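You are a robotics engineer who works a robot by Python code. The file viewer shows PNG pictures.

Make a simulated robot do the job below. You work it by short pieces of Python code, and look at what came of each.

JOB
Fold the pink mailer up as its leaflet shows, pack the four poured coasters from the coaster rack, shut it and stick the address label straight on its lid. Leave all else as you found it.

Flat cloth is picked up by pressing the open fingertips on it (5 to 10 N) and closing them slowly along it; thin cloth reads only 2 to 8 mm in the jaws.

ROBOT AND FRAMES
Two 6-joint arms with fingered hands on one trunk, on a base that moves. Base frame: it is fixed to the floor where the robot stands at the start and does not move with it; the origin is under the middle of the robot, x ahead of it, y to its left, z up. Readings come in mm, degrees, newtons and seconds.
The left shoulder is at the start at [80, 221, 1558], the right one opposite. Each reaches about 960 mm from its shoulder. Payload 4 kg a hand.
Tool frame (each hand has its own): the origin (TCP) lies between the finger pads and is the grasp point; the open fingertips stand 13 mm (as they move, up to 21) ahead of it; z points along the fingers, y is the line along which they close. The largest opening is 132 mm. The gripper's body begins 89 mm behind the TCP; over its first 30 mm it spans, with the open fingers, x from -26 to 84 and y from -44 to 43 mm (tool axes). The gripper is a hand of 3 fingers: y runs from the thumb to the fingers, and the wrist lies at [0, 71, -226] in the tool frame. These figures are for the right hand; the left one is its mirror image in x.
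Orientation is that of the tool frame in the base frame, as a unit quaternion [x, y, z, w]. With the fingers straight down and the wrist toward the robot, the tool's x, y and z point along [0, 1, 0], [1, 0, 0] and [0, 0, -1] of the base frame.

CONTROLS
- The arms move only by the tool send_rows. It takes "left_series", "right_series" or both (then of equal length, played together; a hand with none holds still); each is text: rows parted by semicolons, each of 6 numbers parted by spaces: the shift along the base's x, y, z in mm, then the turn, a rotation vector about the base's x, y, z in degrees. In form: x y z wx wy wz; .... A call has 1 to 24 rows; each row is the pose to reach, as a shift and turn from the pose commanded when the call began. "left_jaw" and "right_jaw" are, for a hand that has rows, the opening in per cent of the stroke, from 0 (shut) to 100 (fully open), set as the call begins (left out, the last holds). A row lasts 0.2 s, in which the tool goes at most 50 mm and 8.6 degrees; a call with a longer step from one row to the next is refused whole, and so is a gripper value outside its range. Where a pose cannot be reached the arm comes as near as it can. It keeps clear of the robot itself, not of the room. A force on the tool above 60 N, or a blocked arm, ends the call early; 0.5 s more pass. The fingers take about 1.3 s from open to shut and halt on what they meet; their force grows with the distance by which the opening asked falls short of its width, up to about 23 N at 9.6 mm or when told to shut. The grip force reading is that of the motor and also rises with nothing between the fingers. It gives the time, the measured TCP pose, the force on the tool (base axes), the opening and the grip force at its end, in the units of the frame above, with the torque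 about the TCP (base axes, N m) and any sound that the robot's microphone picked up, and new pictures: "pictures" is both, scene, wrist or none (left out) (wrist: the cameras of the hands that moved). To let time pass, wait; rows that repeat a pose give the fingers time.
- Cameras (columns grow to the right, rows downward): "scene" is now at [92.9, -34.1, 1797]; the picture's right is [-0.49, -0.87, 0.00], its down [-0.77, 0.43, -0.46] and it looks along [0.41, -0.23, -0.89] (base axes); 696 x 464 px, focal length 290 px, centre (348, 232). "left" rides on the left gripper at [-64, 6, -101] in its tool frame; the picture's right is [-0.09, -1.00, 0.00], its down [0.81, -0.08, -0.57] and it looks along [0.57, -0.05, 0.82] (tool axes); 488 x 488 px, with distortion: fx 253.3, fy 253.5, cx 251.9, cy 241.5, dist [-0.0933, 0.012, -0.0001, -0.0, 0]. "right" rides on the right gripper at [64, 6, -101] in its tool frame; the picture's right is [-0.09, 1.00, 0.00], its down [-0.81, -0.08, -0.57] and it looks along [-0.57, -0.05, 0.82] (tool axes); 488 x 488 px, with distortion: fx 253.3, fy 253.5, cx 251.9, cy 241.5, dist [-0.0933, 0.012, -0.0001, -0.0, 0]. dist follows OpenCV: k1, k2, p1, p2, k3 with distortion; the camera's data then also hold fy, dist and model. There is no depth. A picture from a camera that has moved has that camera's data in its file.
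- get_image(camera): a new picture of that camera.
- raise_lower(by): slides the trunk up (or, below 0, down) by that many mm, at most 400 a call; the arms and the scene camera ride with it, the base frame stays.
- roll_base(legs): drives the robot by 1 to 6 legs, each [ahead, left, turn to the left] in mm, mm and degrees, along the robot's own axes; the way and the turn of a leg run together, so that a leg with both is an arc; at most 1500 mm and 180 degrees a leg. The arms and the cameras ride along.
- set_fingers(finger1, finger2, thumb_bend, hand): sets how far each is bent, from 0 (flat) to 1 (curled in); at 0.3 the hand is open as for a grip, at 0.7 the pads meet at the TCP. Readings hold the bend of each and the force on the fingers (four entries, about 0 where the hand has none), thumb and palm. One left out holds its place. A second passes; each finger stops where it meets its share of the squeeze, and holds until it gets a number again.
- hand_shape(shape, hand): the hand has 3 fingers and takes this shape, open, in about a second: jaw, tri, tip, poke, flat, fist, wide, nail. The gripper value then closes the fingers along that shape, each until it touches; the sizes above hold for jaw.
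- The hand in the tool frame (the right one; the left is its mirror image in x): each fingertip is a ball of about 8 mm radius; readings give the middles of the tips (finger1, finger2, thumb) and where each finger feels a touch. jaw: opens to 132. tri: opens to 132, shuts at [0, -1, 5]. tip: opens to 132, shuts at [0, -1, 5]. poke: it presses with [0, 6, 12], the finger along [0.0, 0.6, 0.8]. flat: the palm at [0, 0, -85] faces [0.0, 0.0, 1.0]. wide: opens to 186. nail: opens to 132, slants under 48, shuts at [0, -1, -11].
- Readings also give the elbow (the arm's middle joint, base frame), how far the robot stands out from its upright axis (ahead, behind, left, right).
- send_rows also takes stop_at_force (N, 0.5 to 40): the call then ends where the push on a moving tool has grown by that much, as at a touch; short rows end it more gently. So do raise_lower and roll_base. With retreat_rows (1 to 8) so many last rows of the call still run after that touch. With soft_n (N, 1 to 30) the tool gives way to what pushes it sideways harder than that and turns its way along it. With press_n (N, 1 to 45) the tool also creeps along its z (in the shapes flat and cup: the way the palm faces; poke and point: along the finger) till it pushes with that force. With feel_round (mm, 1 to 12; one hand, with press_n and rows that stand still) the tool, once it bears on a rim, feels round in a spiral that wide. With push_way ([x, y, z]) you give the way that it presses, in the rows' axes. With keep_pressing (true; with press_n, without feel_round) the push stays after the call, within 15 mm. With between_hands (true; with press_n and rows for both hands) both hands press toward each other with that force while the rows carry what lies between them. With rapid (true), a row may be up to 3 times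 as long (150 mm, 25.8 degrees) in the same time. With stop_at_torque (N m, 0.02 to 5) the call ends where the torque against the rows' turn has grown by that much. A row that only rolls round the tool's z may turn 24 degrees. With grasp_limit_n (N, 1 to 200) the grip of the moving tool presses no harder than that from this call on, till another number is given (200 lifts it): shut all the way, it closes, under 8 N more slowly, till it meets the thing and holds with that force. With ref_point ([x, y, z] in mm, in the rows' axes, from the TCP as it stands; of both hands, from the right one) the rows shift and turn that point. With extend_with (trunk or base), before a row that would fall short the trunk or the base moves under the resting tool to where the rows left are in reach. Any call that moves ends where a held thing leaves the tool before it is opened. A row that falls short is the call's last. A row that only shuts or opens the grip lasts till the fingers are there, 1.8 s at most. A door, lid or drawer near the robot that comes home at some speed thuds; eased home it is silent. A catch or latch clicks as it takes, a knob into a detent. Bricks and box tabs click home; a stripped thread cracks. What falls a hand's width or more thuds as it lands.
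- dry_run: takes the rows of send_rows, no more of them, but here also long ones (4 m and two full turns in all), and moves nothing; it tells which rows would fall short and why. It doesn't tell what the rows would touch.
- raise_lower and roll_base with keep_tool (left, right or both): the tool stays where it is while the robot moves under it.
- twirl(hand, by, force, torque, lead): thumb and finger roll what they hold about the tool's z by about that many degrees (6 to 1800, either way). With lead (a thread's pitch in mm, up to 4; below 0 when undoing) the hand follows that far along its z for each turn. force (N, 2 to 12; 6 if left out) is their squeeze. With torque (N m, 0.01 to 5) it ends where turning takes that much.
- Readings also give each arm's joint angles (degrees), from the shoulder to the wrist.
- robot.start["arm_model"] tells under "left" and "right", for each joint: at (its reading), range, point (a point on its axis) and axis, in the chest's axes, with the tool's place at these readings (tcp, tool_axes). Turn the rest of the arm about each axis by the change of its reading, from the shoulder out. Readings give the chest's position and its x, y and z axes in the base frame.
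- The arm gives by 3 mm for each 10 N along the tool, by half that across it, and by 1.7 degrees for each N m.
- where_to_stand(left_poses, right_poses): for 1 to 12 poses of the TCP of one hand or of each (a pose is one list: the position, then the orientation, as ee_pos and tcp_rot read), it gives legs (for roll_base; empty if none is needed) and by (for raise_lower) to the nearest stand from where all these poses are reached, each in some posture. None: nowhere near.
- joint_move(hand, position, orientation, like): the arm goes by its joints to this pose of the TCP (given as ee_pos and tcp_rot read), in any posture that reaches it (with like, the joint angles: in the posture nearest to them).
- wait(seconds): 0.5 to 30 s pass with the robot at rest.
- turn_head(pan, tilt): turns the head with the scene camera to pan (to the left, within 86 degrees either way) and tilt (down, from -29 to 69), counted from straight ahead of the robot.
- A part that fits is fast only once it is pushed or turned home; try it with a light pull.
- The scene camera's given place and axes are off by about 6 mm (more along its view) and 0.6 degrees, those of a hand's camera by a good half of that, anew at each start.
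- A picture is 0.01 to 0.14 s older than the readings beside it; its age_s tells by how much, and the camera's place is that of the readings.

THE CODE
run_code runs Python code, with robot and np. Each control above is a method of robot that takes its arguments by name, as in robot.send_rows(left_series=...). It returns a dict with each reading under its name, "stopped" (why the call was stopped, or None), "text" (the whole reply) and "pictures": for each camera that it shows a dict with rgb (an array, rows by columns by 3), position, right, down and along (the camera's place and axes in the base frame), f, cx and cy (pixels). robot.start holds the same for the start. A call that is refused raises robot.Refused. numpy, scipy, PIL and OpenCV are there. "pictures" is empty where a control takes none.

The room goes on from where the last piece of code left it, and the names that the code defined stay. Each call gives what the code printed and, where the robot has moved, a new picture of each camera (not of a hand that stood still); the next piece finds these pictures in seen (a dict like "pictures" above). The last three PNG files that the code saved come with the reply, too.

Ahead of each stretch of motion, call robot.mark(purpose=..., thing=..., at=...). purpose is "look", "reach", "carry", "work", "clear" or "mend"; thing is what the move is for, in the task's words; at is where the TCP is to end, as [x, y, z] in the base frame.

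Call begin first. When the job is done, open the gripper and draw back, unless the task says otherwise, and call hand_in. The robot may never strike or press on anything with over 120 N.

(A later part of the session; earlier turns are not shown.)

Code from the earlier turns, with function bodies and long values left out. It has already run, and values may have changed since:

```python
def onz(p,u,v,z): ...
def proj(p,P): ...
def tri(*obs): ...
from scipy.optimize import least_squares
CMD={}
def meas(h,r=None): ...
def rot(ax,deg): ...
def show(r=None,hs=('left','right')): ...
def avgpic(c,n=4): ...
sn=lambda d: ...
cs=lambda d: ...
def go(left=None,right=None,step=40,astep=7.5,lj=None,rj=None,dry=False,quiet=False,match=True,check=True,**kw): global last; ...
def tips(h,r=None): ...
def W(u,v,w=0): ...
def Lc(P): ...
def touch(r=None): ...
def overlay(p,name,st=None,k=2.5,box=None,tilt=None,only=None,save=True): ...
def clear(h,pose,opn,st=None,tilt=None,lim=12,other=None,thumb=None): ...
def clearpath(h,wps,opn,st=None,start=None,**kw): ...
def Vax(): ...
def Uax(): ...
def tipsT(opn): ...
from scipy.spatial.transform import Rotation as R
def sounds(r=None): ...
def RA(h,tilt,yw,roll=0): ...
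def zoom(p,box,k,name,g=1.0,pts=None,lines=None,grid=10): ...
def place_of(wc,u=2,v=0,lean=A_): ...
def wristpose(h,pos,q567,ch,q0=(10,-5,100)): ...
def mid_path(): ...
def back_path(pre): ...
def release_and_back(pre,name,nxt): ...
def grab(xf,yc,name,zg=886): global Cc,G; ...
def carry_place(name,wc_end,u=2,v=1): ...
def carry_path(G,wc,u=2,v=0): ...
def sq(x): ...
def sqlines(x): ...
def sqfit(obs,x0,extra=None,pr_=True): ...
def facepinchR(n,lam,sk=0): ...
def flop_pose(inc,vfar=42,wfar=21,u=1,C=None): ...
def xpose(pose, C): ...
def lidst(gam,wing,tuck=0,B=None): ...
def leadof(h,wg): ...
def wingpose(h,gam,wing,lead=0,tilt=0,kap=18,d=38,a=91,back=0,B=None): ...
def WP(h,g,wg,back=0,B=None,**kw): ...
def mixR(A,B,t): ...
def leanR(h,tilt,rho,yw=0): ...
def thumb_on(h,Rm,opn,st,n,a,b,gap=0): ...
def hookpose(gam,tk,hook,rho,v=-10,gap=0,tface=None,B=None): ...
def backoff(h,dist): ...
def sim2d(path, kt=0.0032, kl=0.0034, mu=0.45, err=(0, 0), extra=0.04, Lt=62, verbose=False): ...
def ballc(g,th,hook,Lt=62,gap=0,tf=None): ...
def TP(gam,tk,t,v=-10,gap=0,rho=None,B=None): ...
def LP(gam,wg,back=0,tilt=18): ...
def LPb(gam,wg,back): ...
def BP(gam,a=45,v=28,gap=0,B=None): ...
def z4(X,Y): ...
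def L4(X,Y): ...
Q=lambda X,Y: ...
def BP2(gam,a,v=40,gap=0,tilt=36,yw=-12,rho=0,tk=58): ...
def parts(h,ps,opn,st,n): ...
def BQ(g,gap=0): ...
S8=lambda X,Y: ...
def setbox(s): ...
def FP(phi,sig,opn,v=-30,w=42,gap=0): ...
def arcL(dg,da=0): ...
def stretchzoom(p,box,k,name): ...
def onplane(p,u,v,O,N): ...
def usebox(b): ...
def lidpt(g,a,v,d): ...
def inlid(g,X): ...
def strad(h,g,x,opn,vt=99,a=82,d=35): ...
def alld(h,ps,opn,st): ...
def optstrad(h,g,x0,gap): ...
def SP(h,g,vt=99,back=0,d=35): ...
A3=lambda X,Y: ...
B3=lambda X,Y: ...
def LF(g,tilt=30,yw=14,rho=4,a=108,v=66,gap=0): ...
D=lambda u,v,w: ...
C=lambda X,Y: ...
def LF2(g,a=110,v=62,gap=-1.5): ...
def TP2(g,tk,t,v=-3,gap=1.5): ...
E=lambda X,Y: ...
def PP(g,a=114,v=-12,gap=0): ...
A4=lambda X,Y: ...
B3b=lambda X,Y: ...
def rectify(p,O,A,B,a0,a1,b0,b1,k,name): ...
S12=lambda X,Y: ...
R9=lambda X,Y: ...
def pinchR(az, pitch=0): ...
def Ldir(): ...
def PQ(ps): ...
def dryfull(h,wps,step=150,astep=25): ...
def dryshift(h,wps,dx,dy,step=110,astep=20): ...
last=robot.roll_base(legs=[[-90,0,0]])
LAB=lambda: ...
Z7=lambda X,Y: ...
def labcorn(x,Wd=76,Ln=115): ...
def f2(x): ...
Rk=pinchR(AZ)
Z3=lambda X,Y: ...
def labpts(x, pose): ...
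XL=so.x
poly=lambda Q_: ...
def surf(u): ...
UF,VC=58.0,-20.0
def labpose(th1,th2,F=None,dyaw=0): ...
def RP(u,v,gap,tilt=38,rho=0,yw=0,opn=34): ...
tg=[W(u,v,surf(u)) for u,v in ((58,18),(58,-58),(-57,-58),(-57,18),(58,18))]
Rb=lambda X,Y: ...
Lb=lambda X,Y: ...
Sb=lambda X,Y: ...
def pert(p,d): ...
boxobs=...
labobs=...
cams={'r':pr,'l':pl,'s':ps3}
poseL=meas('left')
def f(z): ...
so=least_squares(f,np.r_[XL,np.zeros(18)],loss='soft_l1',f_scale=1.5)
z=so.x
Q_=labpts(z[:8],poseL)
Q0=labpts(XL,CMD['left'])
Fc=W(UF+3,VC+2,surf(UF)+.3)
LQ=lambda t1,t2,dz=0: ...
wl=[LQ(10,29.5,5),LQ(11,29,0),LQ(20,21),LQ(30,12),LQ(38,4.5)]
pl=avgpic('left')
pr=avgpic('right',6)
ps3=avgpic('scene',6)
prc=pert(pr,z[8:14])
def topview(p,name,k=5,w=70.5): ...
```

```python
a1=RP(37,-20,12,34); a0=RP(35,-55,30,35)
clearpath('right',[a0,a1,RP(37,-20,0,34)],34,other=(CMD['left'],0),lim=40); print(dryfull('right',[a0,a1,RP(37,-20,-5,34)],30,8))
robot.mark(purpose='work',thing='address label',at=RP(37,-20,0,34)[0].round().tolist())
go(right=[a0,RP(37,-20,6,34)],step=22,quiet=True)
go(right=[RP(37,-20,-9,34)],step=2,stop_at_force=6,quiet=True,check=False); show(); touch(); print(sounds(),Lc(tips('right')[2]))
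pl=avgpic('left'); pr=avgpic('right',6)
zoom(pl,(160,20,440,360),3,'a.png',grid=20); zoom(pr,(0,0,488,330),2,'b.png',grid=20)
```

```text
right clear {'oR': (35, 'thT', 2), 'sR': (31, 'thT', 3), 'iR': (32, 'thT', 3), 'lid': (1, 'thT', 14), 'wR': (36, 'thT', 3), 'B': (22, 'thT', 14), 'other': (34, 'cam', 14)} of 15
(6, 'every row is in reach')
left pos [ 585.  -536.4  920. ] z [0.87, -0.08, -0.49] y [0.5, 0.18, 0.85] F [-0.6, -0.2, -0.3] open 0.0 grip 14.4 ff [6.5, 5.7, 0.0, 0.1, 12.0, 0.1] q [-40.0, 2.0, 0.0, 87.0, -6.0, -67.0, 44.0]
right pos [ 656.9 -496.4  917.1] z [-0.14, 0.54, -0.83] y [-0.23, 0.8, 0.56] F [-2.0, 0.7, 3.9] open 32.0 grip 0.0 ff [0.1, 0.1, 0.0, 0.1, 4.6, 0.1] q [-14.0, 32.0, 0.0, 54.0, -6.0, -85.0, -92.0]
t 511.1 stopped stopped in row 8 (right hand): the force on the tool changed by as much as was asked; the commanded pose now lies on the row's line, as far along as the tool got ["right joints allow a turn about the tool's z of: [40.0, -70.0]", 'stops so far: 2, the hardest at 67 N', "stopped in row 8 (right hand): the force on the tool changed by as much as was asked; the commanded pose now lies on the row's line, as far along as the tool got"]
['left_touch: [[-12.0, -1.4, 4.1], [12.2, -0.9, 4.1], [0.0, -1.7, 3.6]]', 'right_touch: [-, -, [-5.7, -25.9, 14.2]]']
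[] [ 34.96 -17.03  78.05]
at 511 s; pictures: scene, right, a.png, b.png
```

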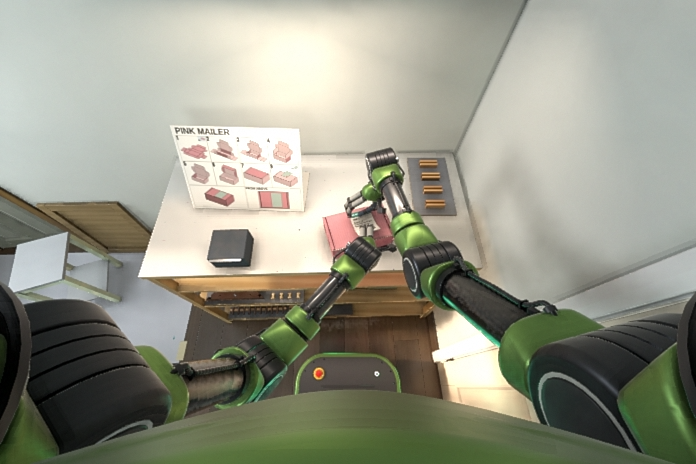

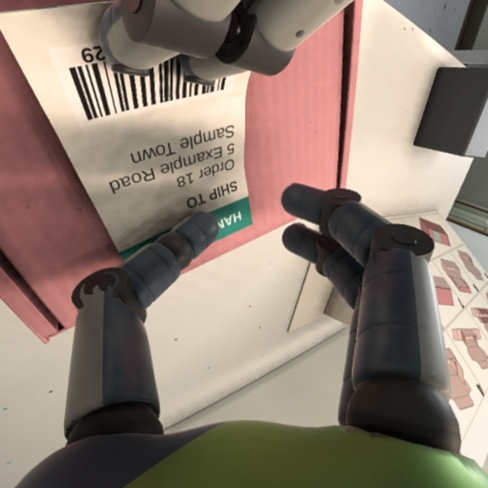

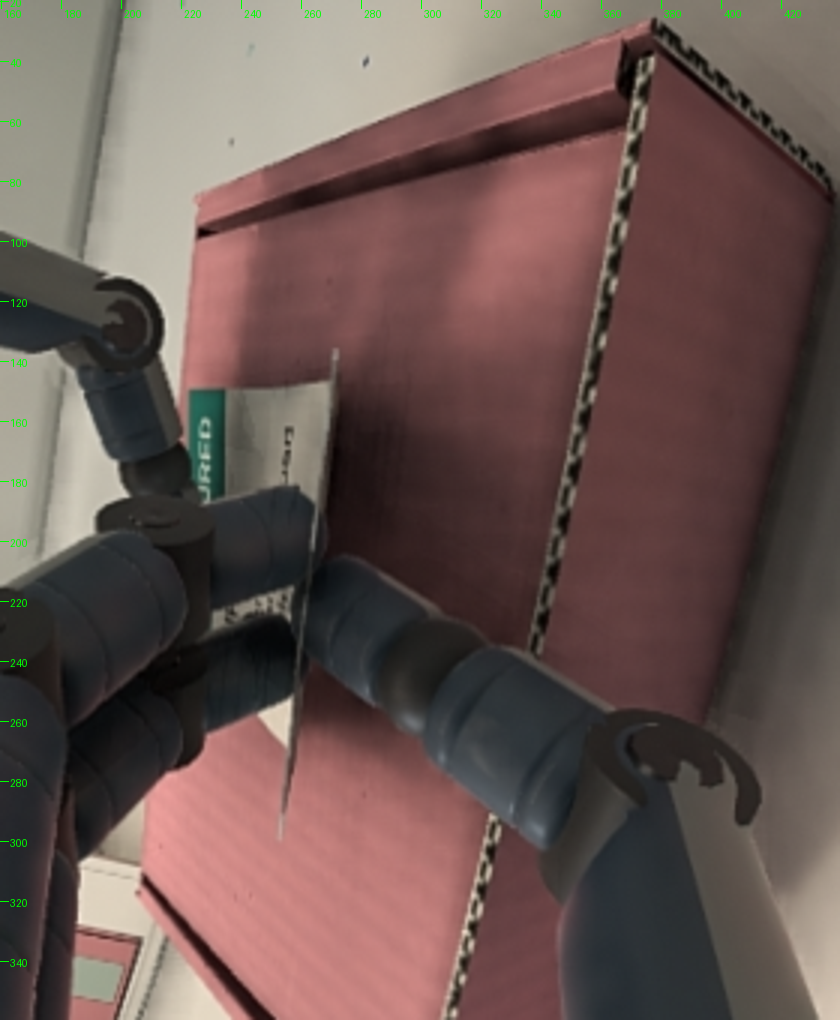

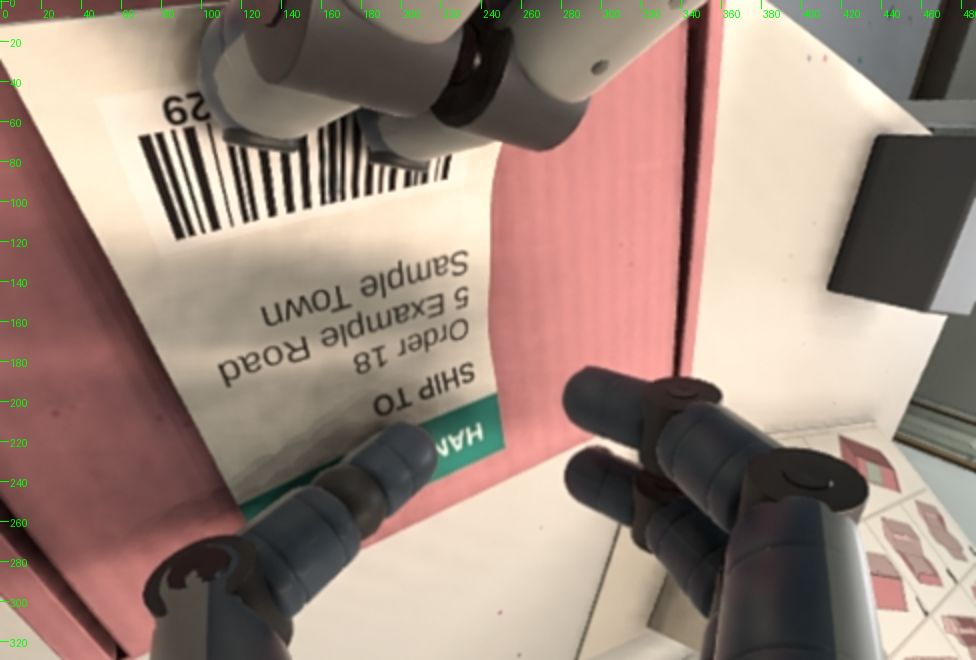

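```python
p0,R0=CMD['left']
o1=(p0-R0[:,2]*28+[0,0,2],R0)
Rpark=RA('left',52,8,0)
o2=(o1[0]+D(-12,70,30),mixR(R0,Rpark,.3))
park=(W(5,175,150),Rpark)
clearpath('left',[o1,o2,park],14,other=(CMD['right'],34),lim=25); print(dryfull('left',[o1,o2,park],25,8))
robot.mark(purpose='clear',thing='address label',at=park[0].round().tolist())
go(left=[(None,None),(None,None)],lj=9,grasp_limit_n=200,quiet=True,check=False); show(hs=['left']); touch()
go(left=[o1],step=7,quiet=True,check=False); show(hs=['left']); touch()
pr=avgpic('right'); zoom(pr,(0,0,488,330),2,'b.png',grid=20)
pl=avgpic('left'); zoom(pl,(160,20,440,360),3,'a.png',grid=20)
```

```text
left clear {'F': (7, 'th2', 0), 'lid': (12, 'th2', 0), 'tuck': (13, 'th2', 0)} of 26
(13, 'every row is in reach')
left pos [ 584.9 -536.   920.1] z [0.87, -0.08, -0.49] y [0.5, 0.18, 0.85] F [-0.6, 0.9, -0.3] open 14.9 grip 0.0 ff [0.0, 0.1, 0.1, 0.0, 0.8, 0.0] q [-40.0, 2.0, 0.0, 87.0, -6.0, -67.0, 44.0]
t 512.9 stopped None ["left joints allow a turn about the tool's z of: [240.0, -80.0]", 'stops so far: 2, the hardest at 67 N']
['left_touch: [-, -, [0.2, -10.4, 4.4]]', 'right_touch: [-, -, [-5.5, -27.4, 13.6]]']
left pos [ 560.5 -534.2  934.2] z [0.87, -0.08, -0.49] y [0.5, 0.18, 0.85] F [3.4, 1.0, -2.5] open 12.7 grip 0.2 ff [0.0, 0.0, 0.0, 0.0, 1.0, 0.0] q [-42.0, -1.0, 0.0, 94.0, -6.0, -70.0, 46.0]
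t 514.5 stopped None ["left joints allow a turn about the tool's z of: [250.0, -90.0]", 'stops so far: 2, the hardest at 67 N']
['left_touch: [-, -, [-1.6, -8.5, 3.5]]', 'right_touch: [-, -, [4.9, -28.0, 14.1]]']
at 515 s; pictures: scene, left, b.png, a.png
```

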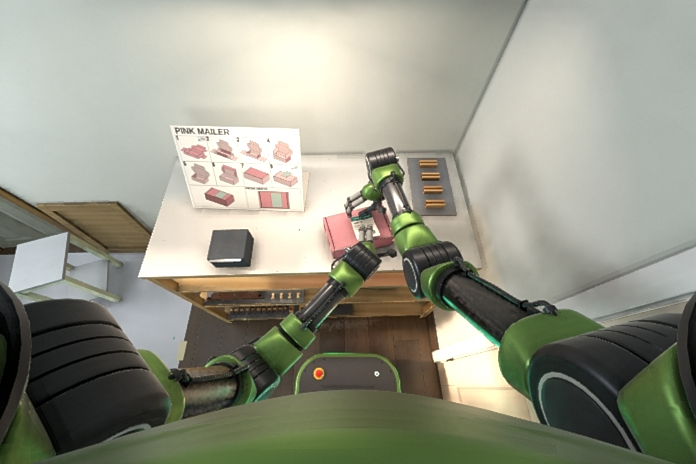

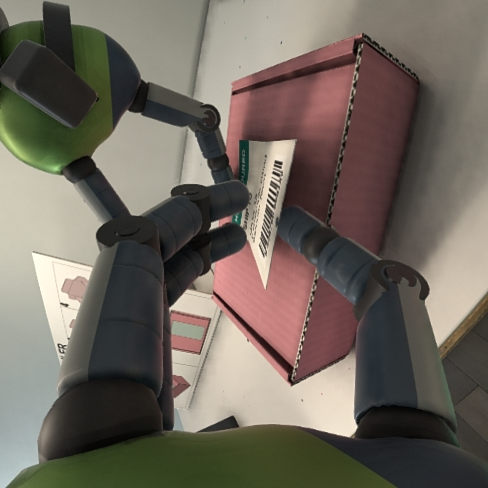

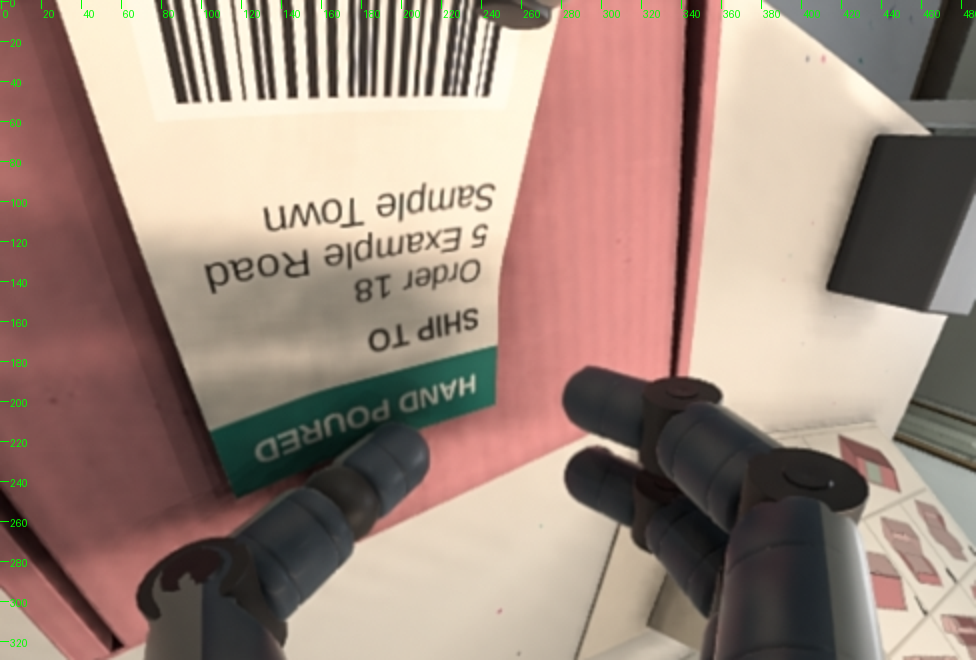

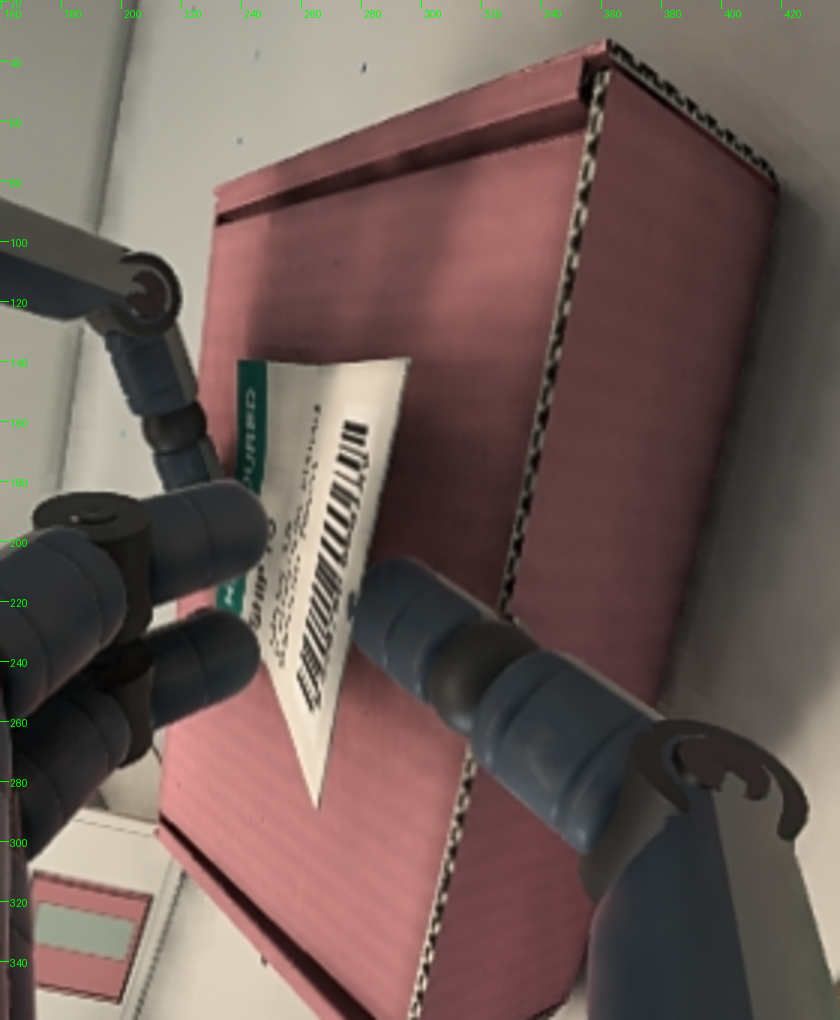

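```python
show(); print(last['text'])
zoom(pl,(230,125,340,300),6,'a.png',grid=10)
rectify(pr,W(0,0,70.5),-Vax(),Uax(),-120,120,-80,85,5,'b.png')
ps3=avgpic('scene',8); zoom(pert(ps3,z[20:26]),(310,185,410,270),9,'c.png',lines=[tg])
```

```text
left pos [ 560.5 -534.2  934.2] z [0.87, -0.08, -0.49] y [0.5, 0.18, 0.85] F [3.4, 1.0, -2.5] open 12.7 grip 0.2 ff [0.0, 0.0, 0.0, 0.0, 1.0, 0.0] q [-42.0, -1.0, 0.0, 94.0, -6.0, -70.0, 46.0]
right pos [ 657.7 -497.   919.3] z [-0.14, 0.54, -0.83] y [-0.23, 0.8, 0.56] F [-2.2, -1.2, 8.8] open 34.4 grip 0.1 ff [0.0, 0.0, 0.0, 0.0, 8.9, 0.0] q [-14.0, 32.0, 0.0, 55.0, -6.0, -86.0, -92.0]
t 514.5 stopped None ["left joints allow a turn about the tool's z of: [250.0, -90.0]", 'stops so far: 2, the hardest at 67 N']
clock: 514.5
left_ee_pos: [560.5, -534.2, 934.2]
left_tcp_rot: [0.569, 0.649, 0.296, 0.41]
left_force: [3.4, 1.0, -2.5]
left_moment: [0.01, -0.05, -0.01]
left_opening: 12.7
left_grip_force: 0.2
left_shape: jaw
left_bend: [0.67, 0.67, 0.66]
left_finger forces: [0.0, 0.0, 0.0, 0.0, 1.0, 0.0]
left_fingertips: [[-12.9, 13.7, 4.4], [12.4, 13.1, 4.6], [-0.1, -17.5, 5.0]]
left_touch: [-, -, [-1.6, -8.5, 3.5]]
left_joint angles: [-42.0, -0.9, 0.0, 93.5, -6.3, -70.4, 46.1]
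left_elbow: [146.2, -274.4, 1127.0]
right_ee_pos: [657.7, -497.0, 919.3]
right_tcp_rot: [-0.131, 0.948, 0.289, -0.036]
right_force: [-2.2, -1.2, 8.8]
right_moment: [-0.2, 0.06, -0.02]
right_opening: 34.4
right_grip_force: 0.1
right_shape: wide
right_bend: [0.6, 0.6, 0.59]
right_finger forces: [0.0, 0.0, 0.0, 0.0, 8.9, 0.0]
right_fingertips: [[12.8, 25.1, 4.8], [-12.5, 24.5, 5.3], [0.4, -26.1, 4.0]]
right_touch: [-, -, [4.9, -28.0, 14.1]]
right_joint angles: [-13.6, 31.6, 0.0, 54.9, -6.2, -85.8, -91.8]
right_elbow: [339.3, -639.6, 1205.7]
left joints allow a turn about the tool's z of: [250.0, -90.0]
trunk travel left (down, up): [-757.0, 83.0]
robot x, y, heading: [39.3, -476.1, -0.3]
stands out: [684.0, 290.0, 322.0, 307.0]
chest position: [43.4, -471.2, 1505.6]
chest axes: [[1.0, -0.004, -0.0019], [0.004, 1.0, 0.0], [0.0019, -0.0001, 1.0]]
head pan, tilt: [-0.1, 61.9]
stops so far: 2, the hardest at 67 N
at 515 s; pictures: a.png, b.png, c.png
```

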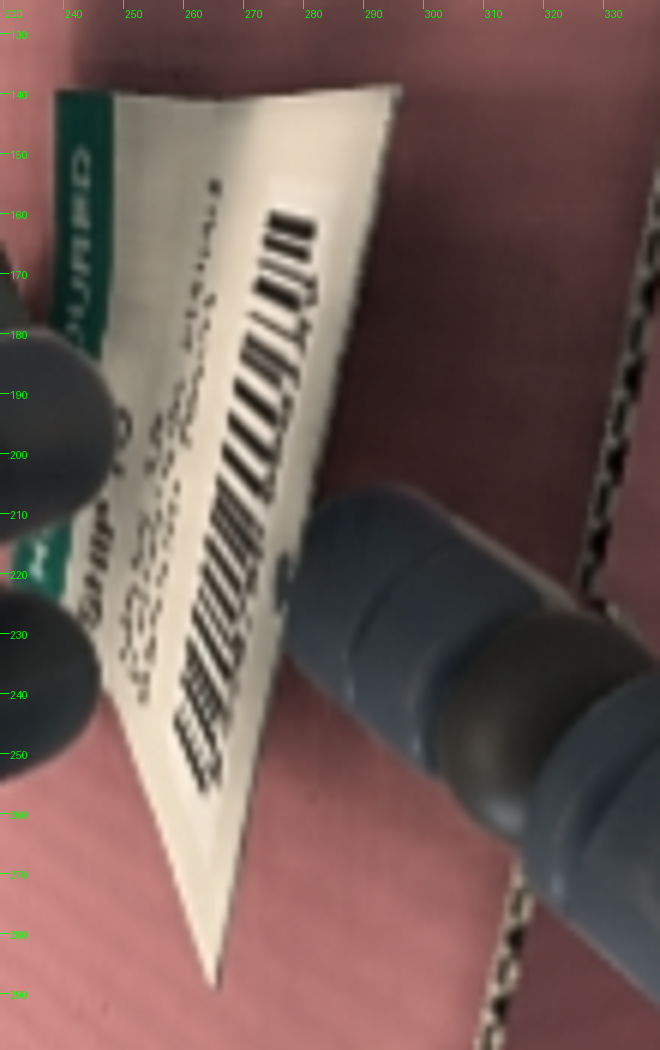

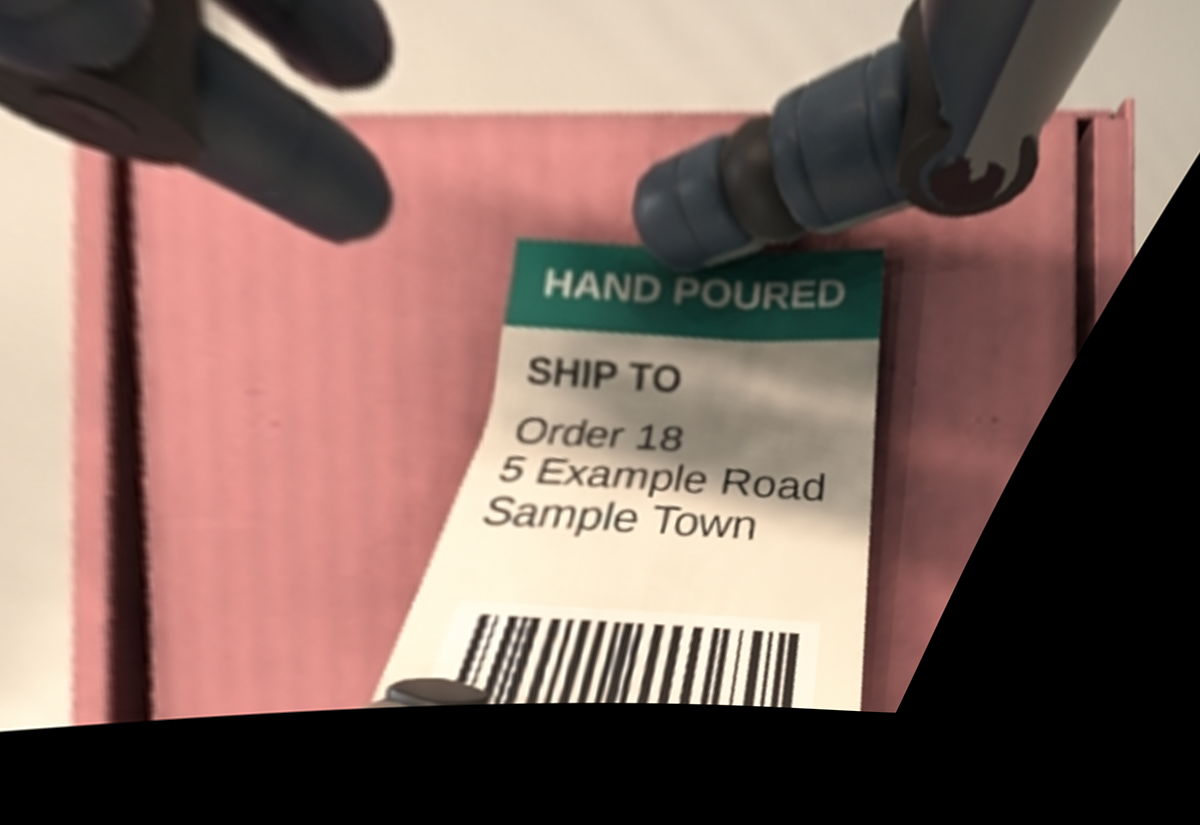

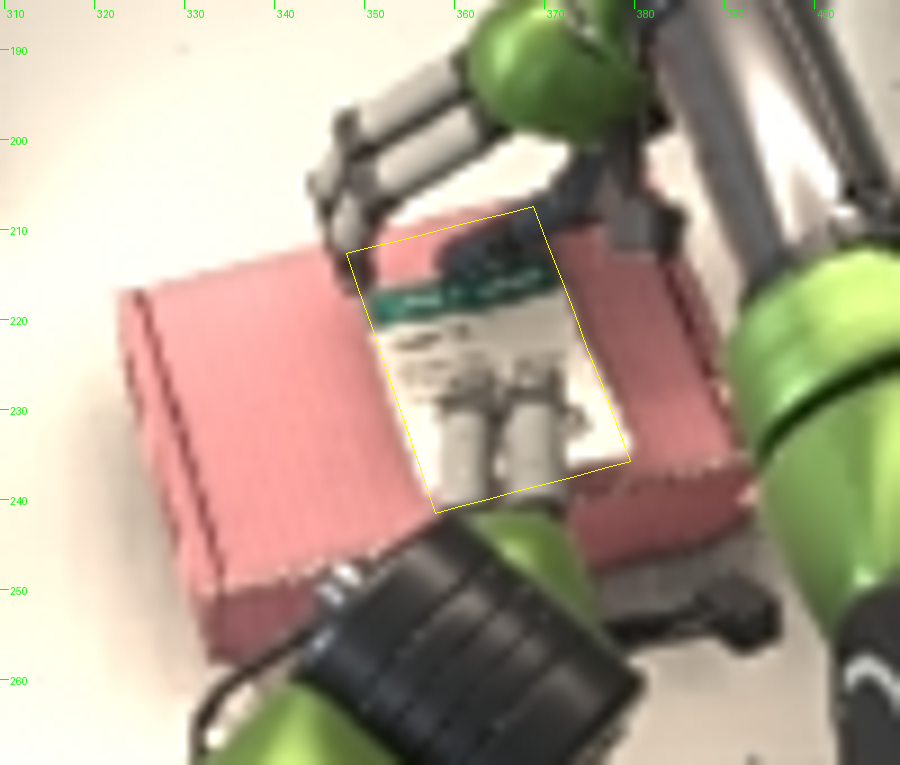

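```python
p1,R1=CMD['left']
robot.mark(purpose='mend',thing='address label that clung to the thumb',at=(p1+R1[:,2]*13).round().tolist())
go(left=[(p1+R1[:,2]*13,R1)],step=4,quiet=True,check=False); show(); touch()
pl=avgpic('left'); pr=avgpic('right')
zoom(pl,(215,125,325,310),6,'a.png',grid=10)
rectify(pr,W(0,0,70.5),-Vax(),Uax(),-120,120,-80,85,5,'b.png');
```

```text
left pos [ 572.  -535.3  929.3] z [0.87, -0.08, -0.49] y [0.5, 0.18, 0.85] F [-0.3, 2.7, 0.0] open 13.0 grip 0.1 ff [0.0, 0.1, 0.1, 0.1, 0.5, 0.0] q [-41.0, 0.0, 0.0, 91.0, -6.0, -69.0, 45.0]
right pos [ 657.7 -497.1  919.3] z [-0.14, 0.54, -0.83] y [-0.23, 0.8, 0.56] F [-0.5, -1.5, 8.2] open 32.8 grip 0.0 ff [0.0, 0.0, 0.0, 0.0, 8.1, 0.1] q [-14.0, 32.0, 0.0, 55.0, -6.0, -86.0, -92.0]
t 516.0 stopped None ["left joints allow a turn about the tool's z of: [250.0, -90.0]", 'stops so far: 2, the hardest at 67 N']
['left_touch: [-, -, [0.9, -8.7, 8.7]]', 'right_touch: [-, -, [1.5, -29.0, 14.4]]']
at 516 s; pictures: scene, left, a.png, b.png
```

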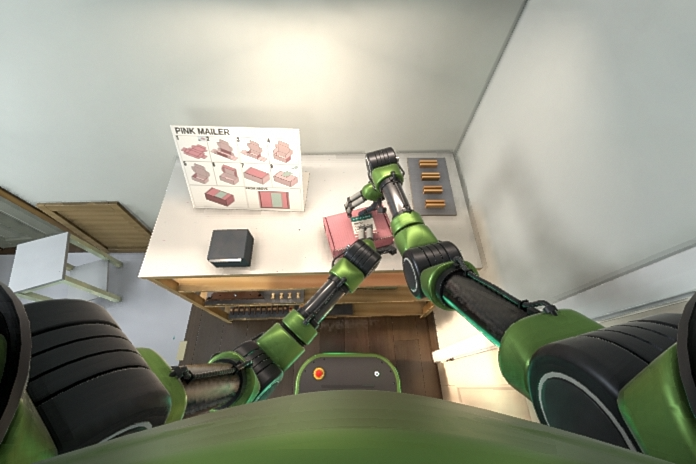

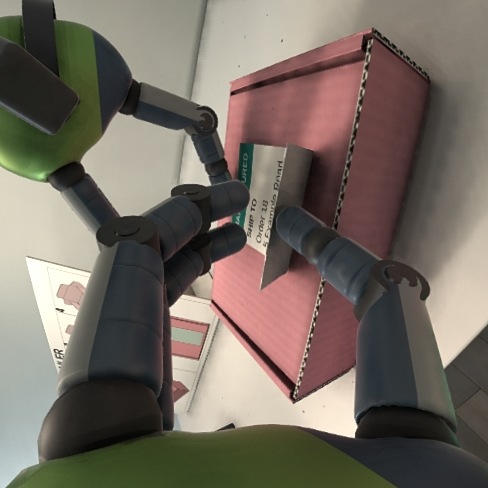

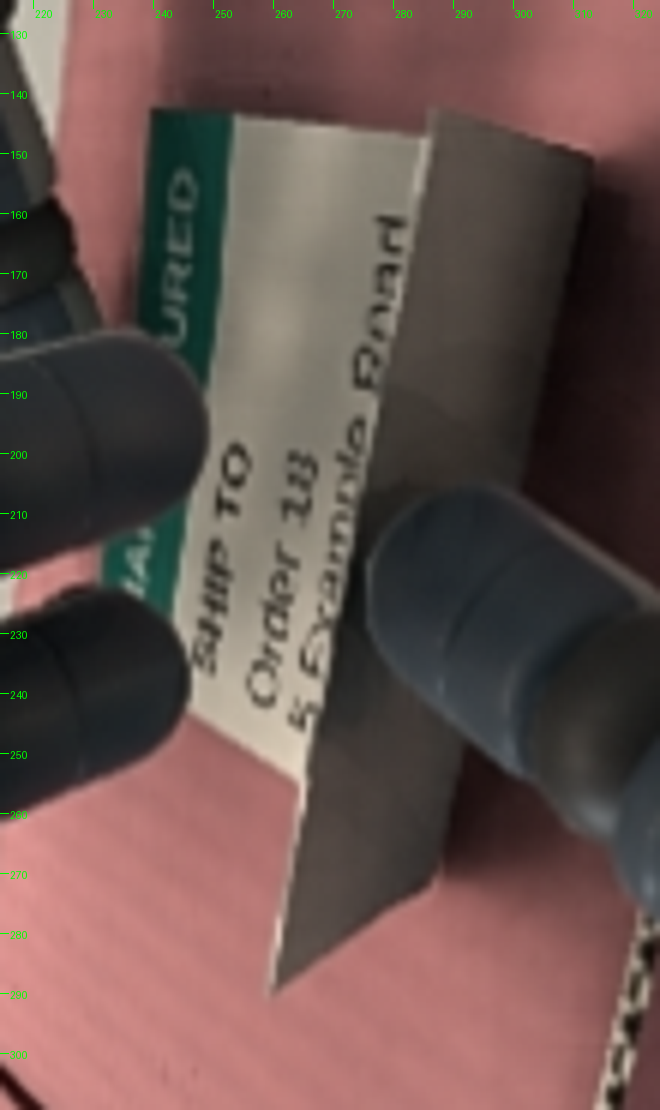

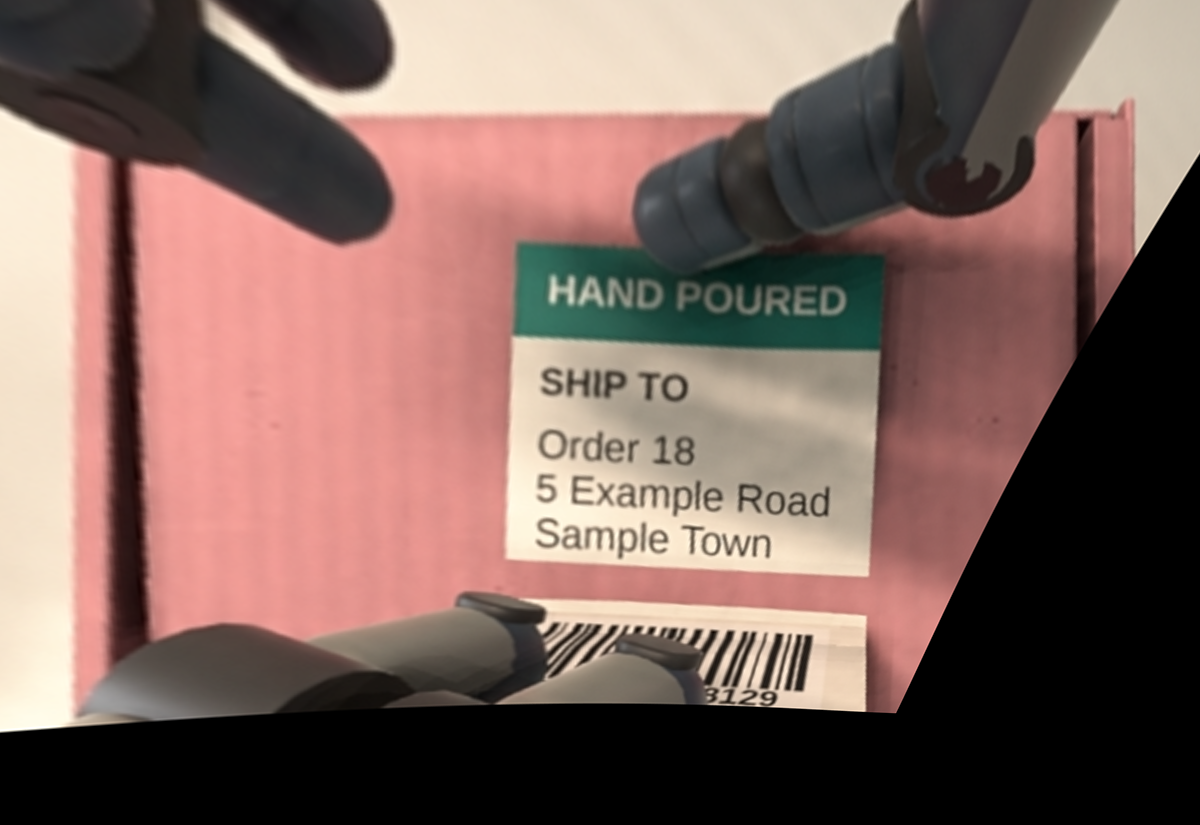

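```python
p1,R1=CMD['right']
rr2=RP(25,-110,32,36)
try:
    go(right=[(p1+[0,0,14],R1,5),rr2+(22,)],quiet=True,check=False)
except RuntimeError as e: print(e)
show(); touch(); print(sounds())
pl=avgpic('left'); pr=avgpic('right',6)
zoom(pl,(205,115,335,310),5,'a.png',grid=10)
rectify(pr,W(0,0,70.5),-Vax(),Uax(),-120,120,-80,85,5,'b.png'); zoom(pr,(120,0,420,260),3,'c.png',grid=20,lines=[tg])
```

```text
left pos [ 572.6 -537.   929.3] z [0.87, -0.08, -0.49] y [0.5, 0.18, 0.85] F [0.4, 0.3, -0.6] open 12.6 grip 0.1 ff [0.0, 0.0, 0.0, 0.0, 0.1, 0.0] q [-41.0, 0.0, 0.0, 91.0, -6.0, -69.0, 45.0]
right pos [ 673.5 -589.5  950.4] z [-0.17, 0.57, -0.81] y [-0.22, 0.78, 0.59] F [0.0, 0.5, 0.4] open 33.0 grip 0.0 ff [0.0, 0.0, 0.1, 0.0, 0.0, 0.0] q [-3.0, 32.0, 0.0, 59.0, -4.0, -90.0, -103.0]
t 518.3 stopped None ["right joints allow a turn about the tool's z of: [40.0, -70.0]", 'stops so far: 2, the hardest at 67 N']
[]
[]
at 518 s; pictures: scene, right, a.png, b.png, c.png
```

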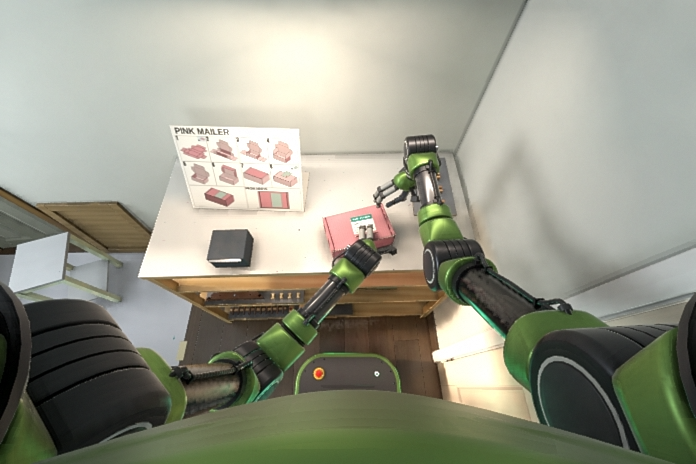

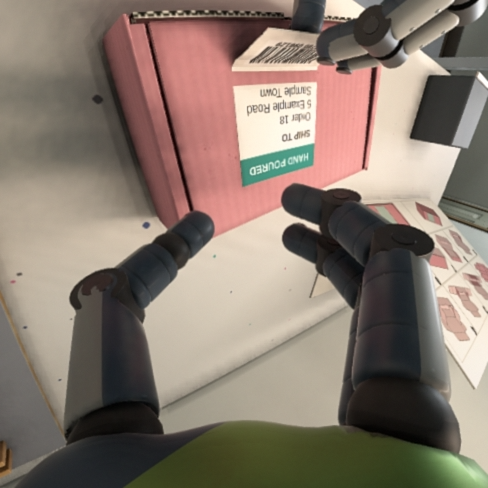

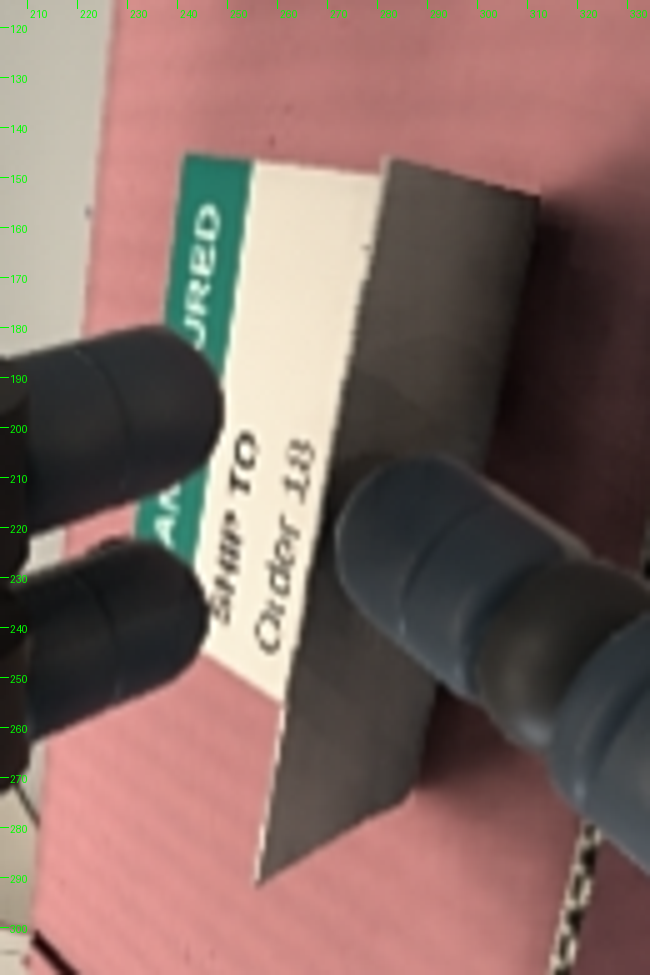

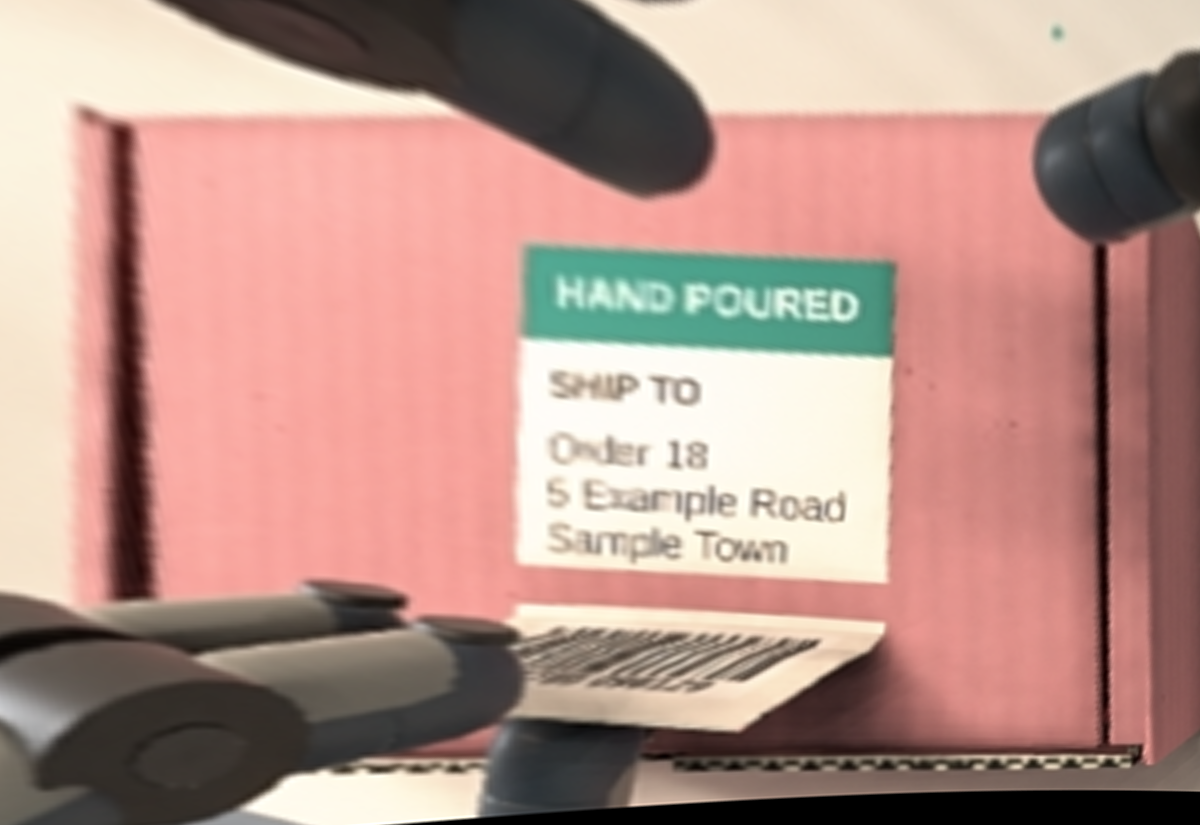

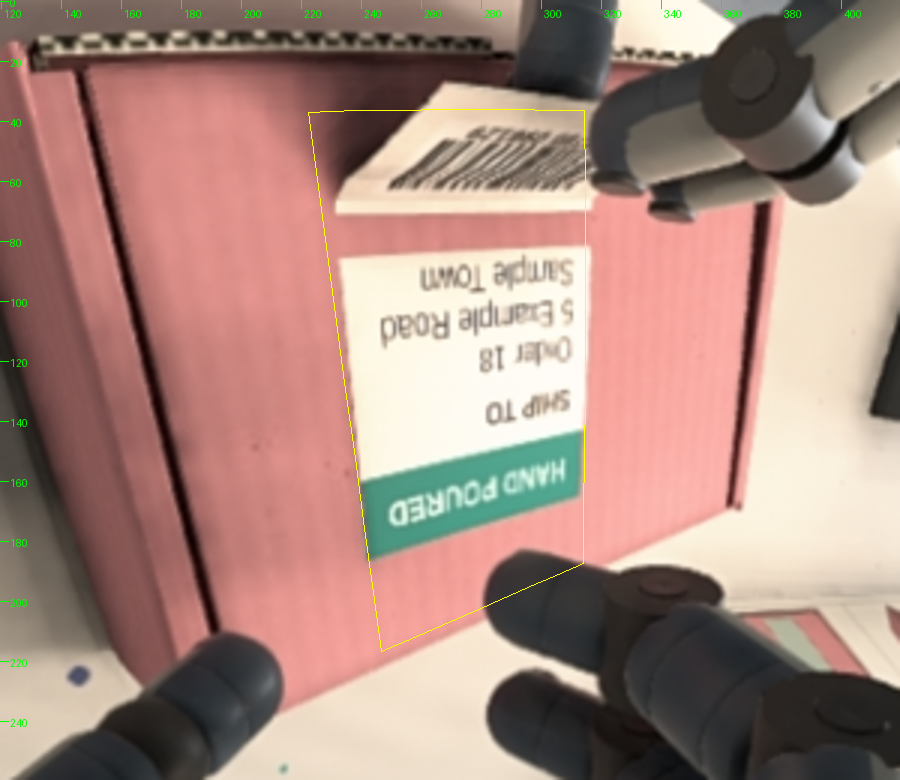

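```python
L5=lambda X,Y:(205+X/5-.5,115+Y/5-.5)
NR,_=tri((pl,*L5(387,157)),(pr,*Rb(445,82))); print('NR',Lc(NR),_)
HR,_=tri((pl,*L5(540,197)),(pr,*Rb(336,205))); print('HR',Lc(HR),_)
FR,_=tri((pl,*L5(184,153)),(pr,*Rb(371,560))); print('FR',Lc(FR),_)
print('NL',Lc(onz(pl,*L5(256,886),NR[2])),'HL',Lc(onz(pl,*L5(412,795),HR[2])),Lc(onz(pr,*Rb(592,205),HR[2])),'FL',Lc(onz(pr,*Rb(580,495),FR[2])))
d=HR-NR; print('tab len',np.linalg.norm(d),'pitch',np.degrees(np.arcsin(-d[2]/np.linalg.norm(d))))
print([Lc(t_).round(1) for t_ in tips('left')])
# box check in both pictures
overlay(pr,'a.png',k=3,box=(90,0,420,260),only=['F','lid','oL','oR']); overlay(pl,'b.png',k=2,only=['F','lid','oL','oR'])
```

```text
NR [-56.41 -51.04  98.98] [0.5, 0.5]
HR [-41.04 -51.65  63.  ] [0.2, 0.2]
FR [ 34.43 -55.81  67.08] [0.1, 0.1]
NL [-51.15  25.94  98.98] HL [-36.32  26.58  63.  ] [-36.82  25.45  63.  ] FL [37.57 19.19 67.08]
tab len 39.128287258883745 pitch 66.84847267828178
[array([-49.8, -28.5, 118.8]), array([-43.6,  -4.6, 113.3]), array([-62.3, -16.9,  91.9])]
at 518 s; pictures: a.png, b.png
```

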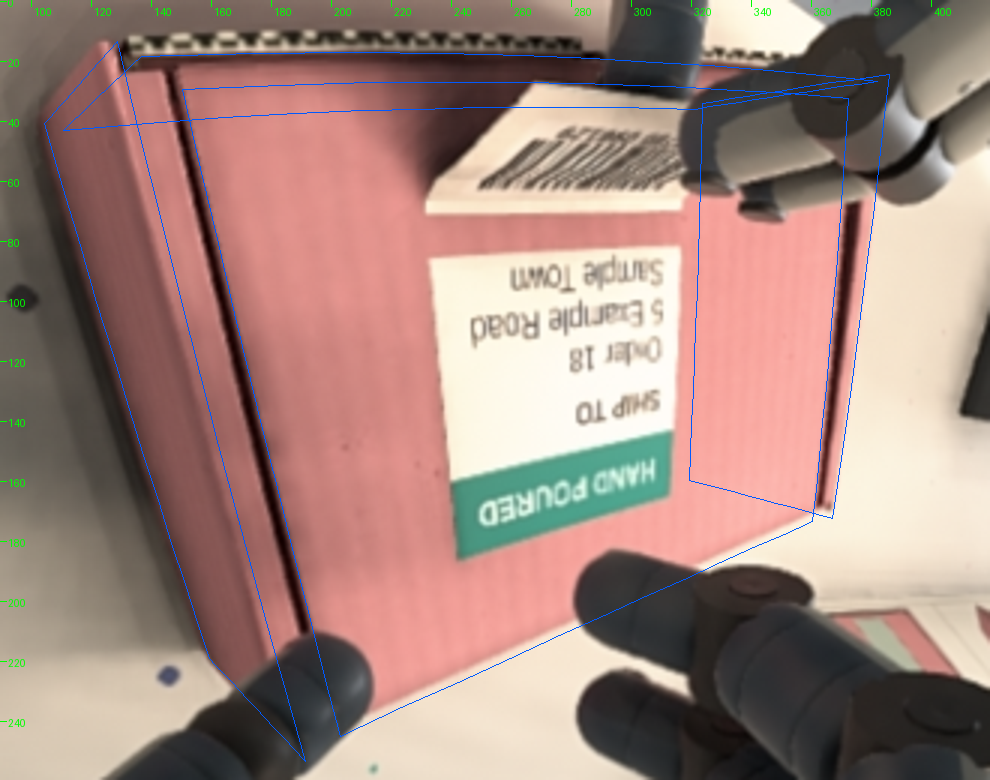

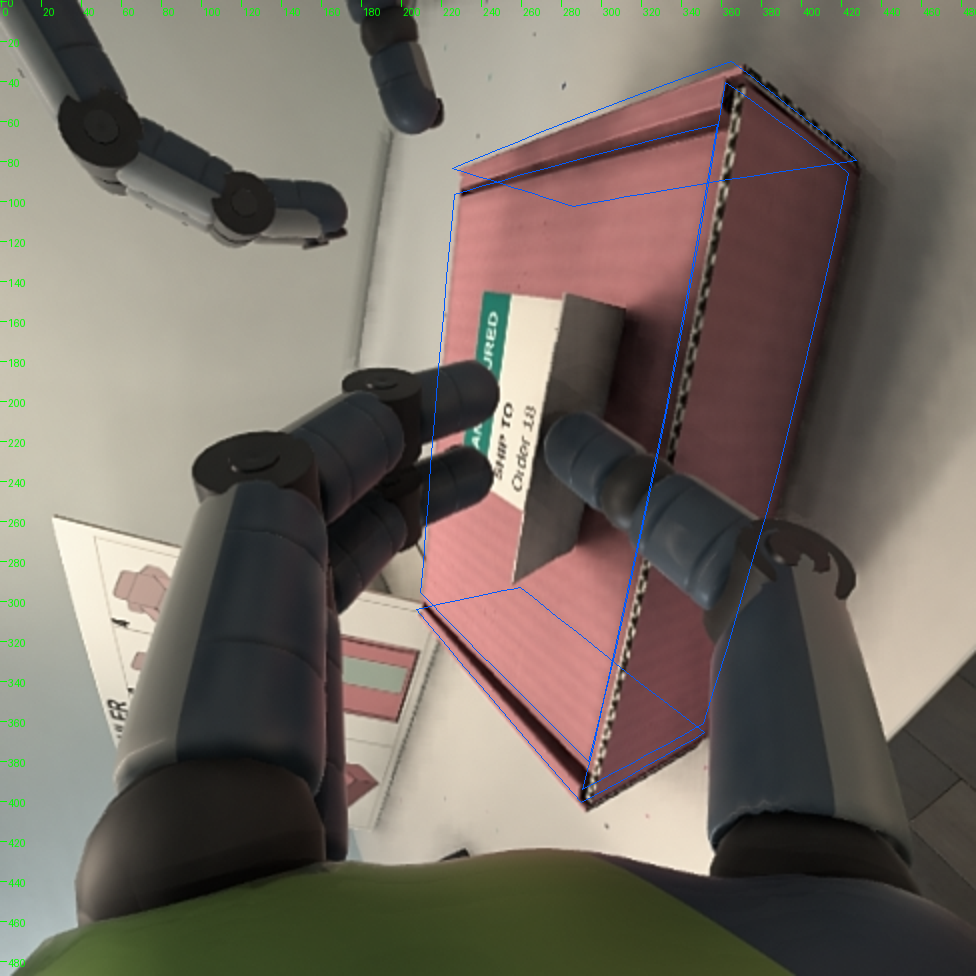

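```python
def tabpose(N,th1,dyaw,depth=10):
    U_=rot([0,0,1],dyaw)@Uax(); V_=rot([0,0,1],dyaw)@Vax(); Z=np.array([0,0,1.])
    a1=cs(th1)*U_-sn(th1)*Z; Bm=np.stack([a1,V_,np.cross(a1,V_)],1)
    B0=Rk.T@np.stack([Ldir()[0],Ldir()[1],[0,0,1.]],1)
    Rm=Bm@B0.T
    return (N+a1*depth-Rm@np.array([0,-.6,4.3]),Rm)
Ntop=W(-53.8,-13.5,99)
g1=tabpose(Ntop,58,-3.2,4); g2=tabpose(Ntop+D(-.5,0,0),62,-3.2,11)
for g in (g1,g2): print([Lc(g[0]+g[1]@t_).round(1) for t_ in tipsT(13)],clear('left',g,13,other=(CMD['right'],34),lim=20))
print(dryfull('left',[g1,g2],10,8))
robot.mark(purpose='mend',thing='address label lying short of its place',at=g2[0].round().tolist())
go(left=[g1,g2],step=4,astep=5,quiet=True); show(hs=['left']); touch()
pl=avgpic('left'); pr=avgpic('right',6)
zoom(pl,(175,100,335,320),4,'a.png',grid=10); zoom(pr,(120,0,420,260),3,'c.png',grid=20,lines=[tg])
```

```text
[array([-36. ,  -3.2, 100.1]), array([-41.4, -25.6, 106.9]), array([-64. , -12.9,  88. ])] {'F': (11, 'thT'), 'lid': (14, 'thT'), 'tuck': (15, 'thT')}
[array([-33.2,  -3.4,  92.8]), array([-38.2, -25.8,  99.8]), array([-62. , -13. ,  82.6])] {'F': (6, 'thT'), 'lid': (8, 'thT'), 'tuck': (9, 'thT')}
(5, 'every row is in reach')
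left pos [ 576.8 -531.9  916. ] z [0.51, -0.22, -0.83] y [0.86, 0.2, 0.48] F [0.1, 0.3, 0.4] open 12.6 grip 0.1 ff [0.1, 0.0, 0.0, 0.0, 0.0, 0.0] q [-28.0, 11.0, 0.0, 84.0, 20.0, -95.0, 32.0]
t 520.4 stopped None ["left joints allow a turn about the tool's z of: [210.0, -120.0]", 'stops so far: 2, the hardest at 67 N']
[]
at 520 s; pictures: scene, left, a.png, c.png
```

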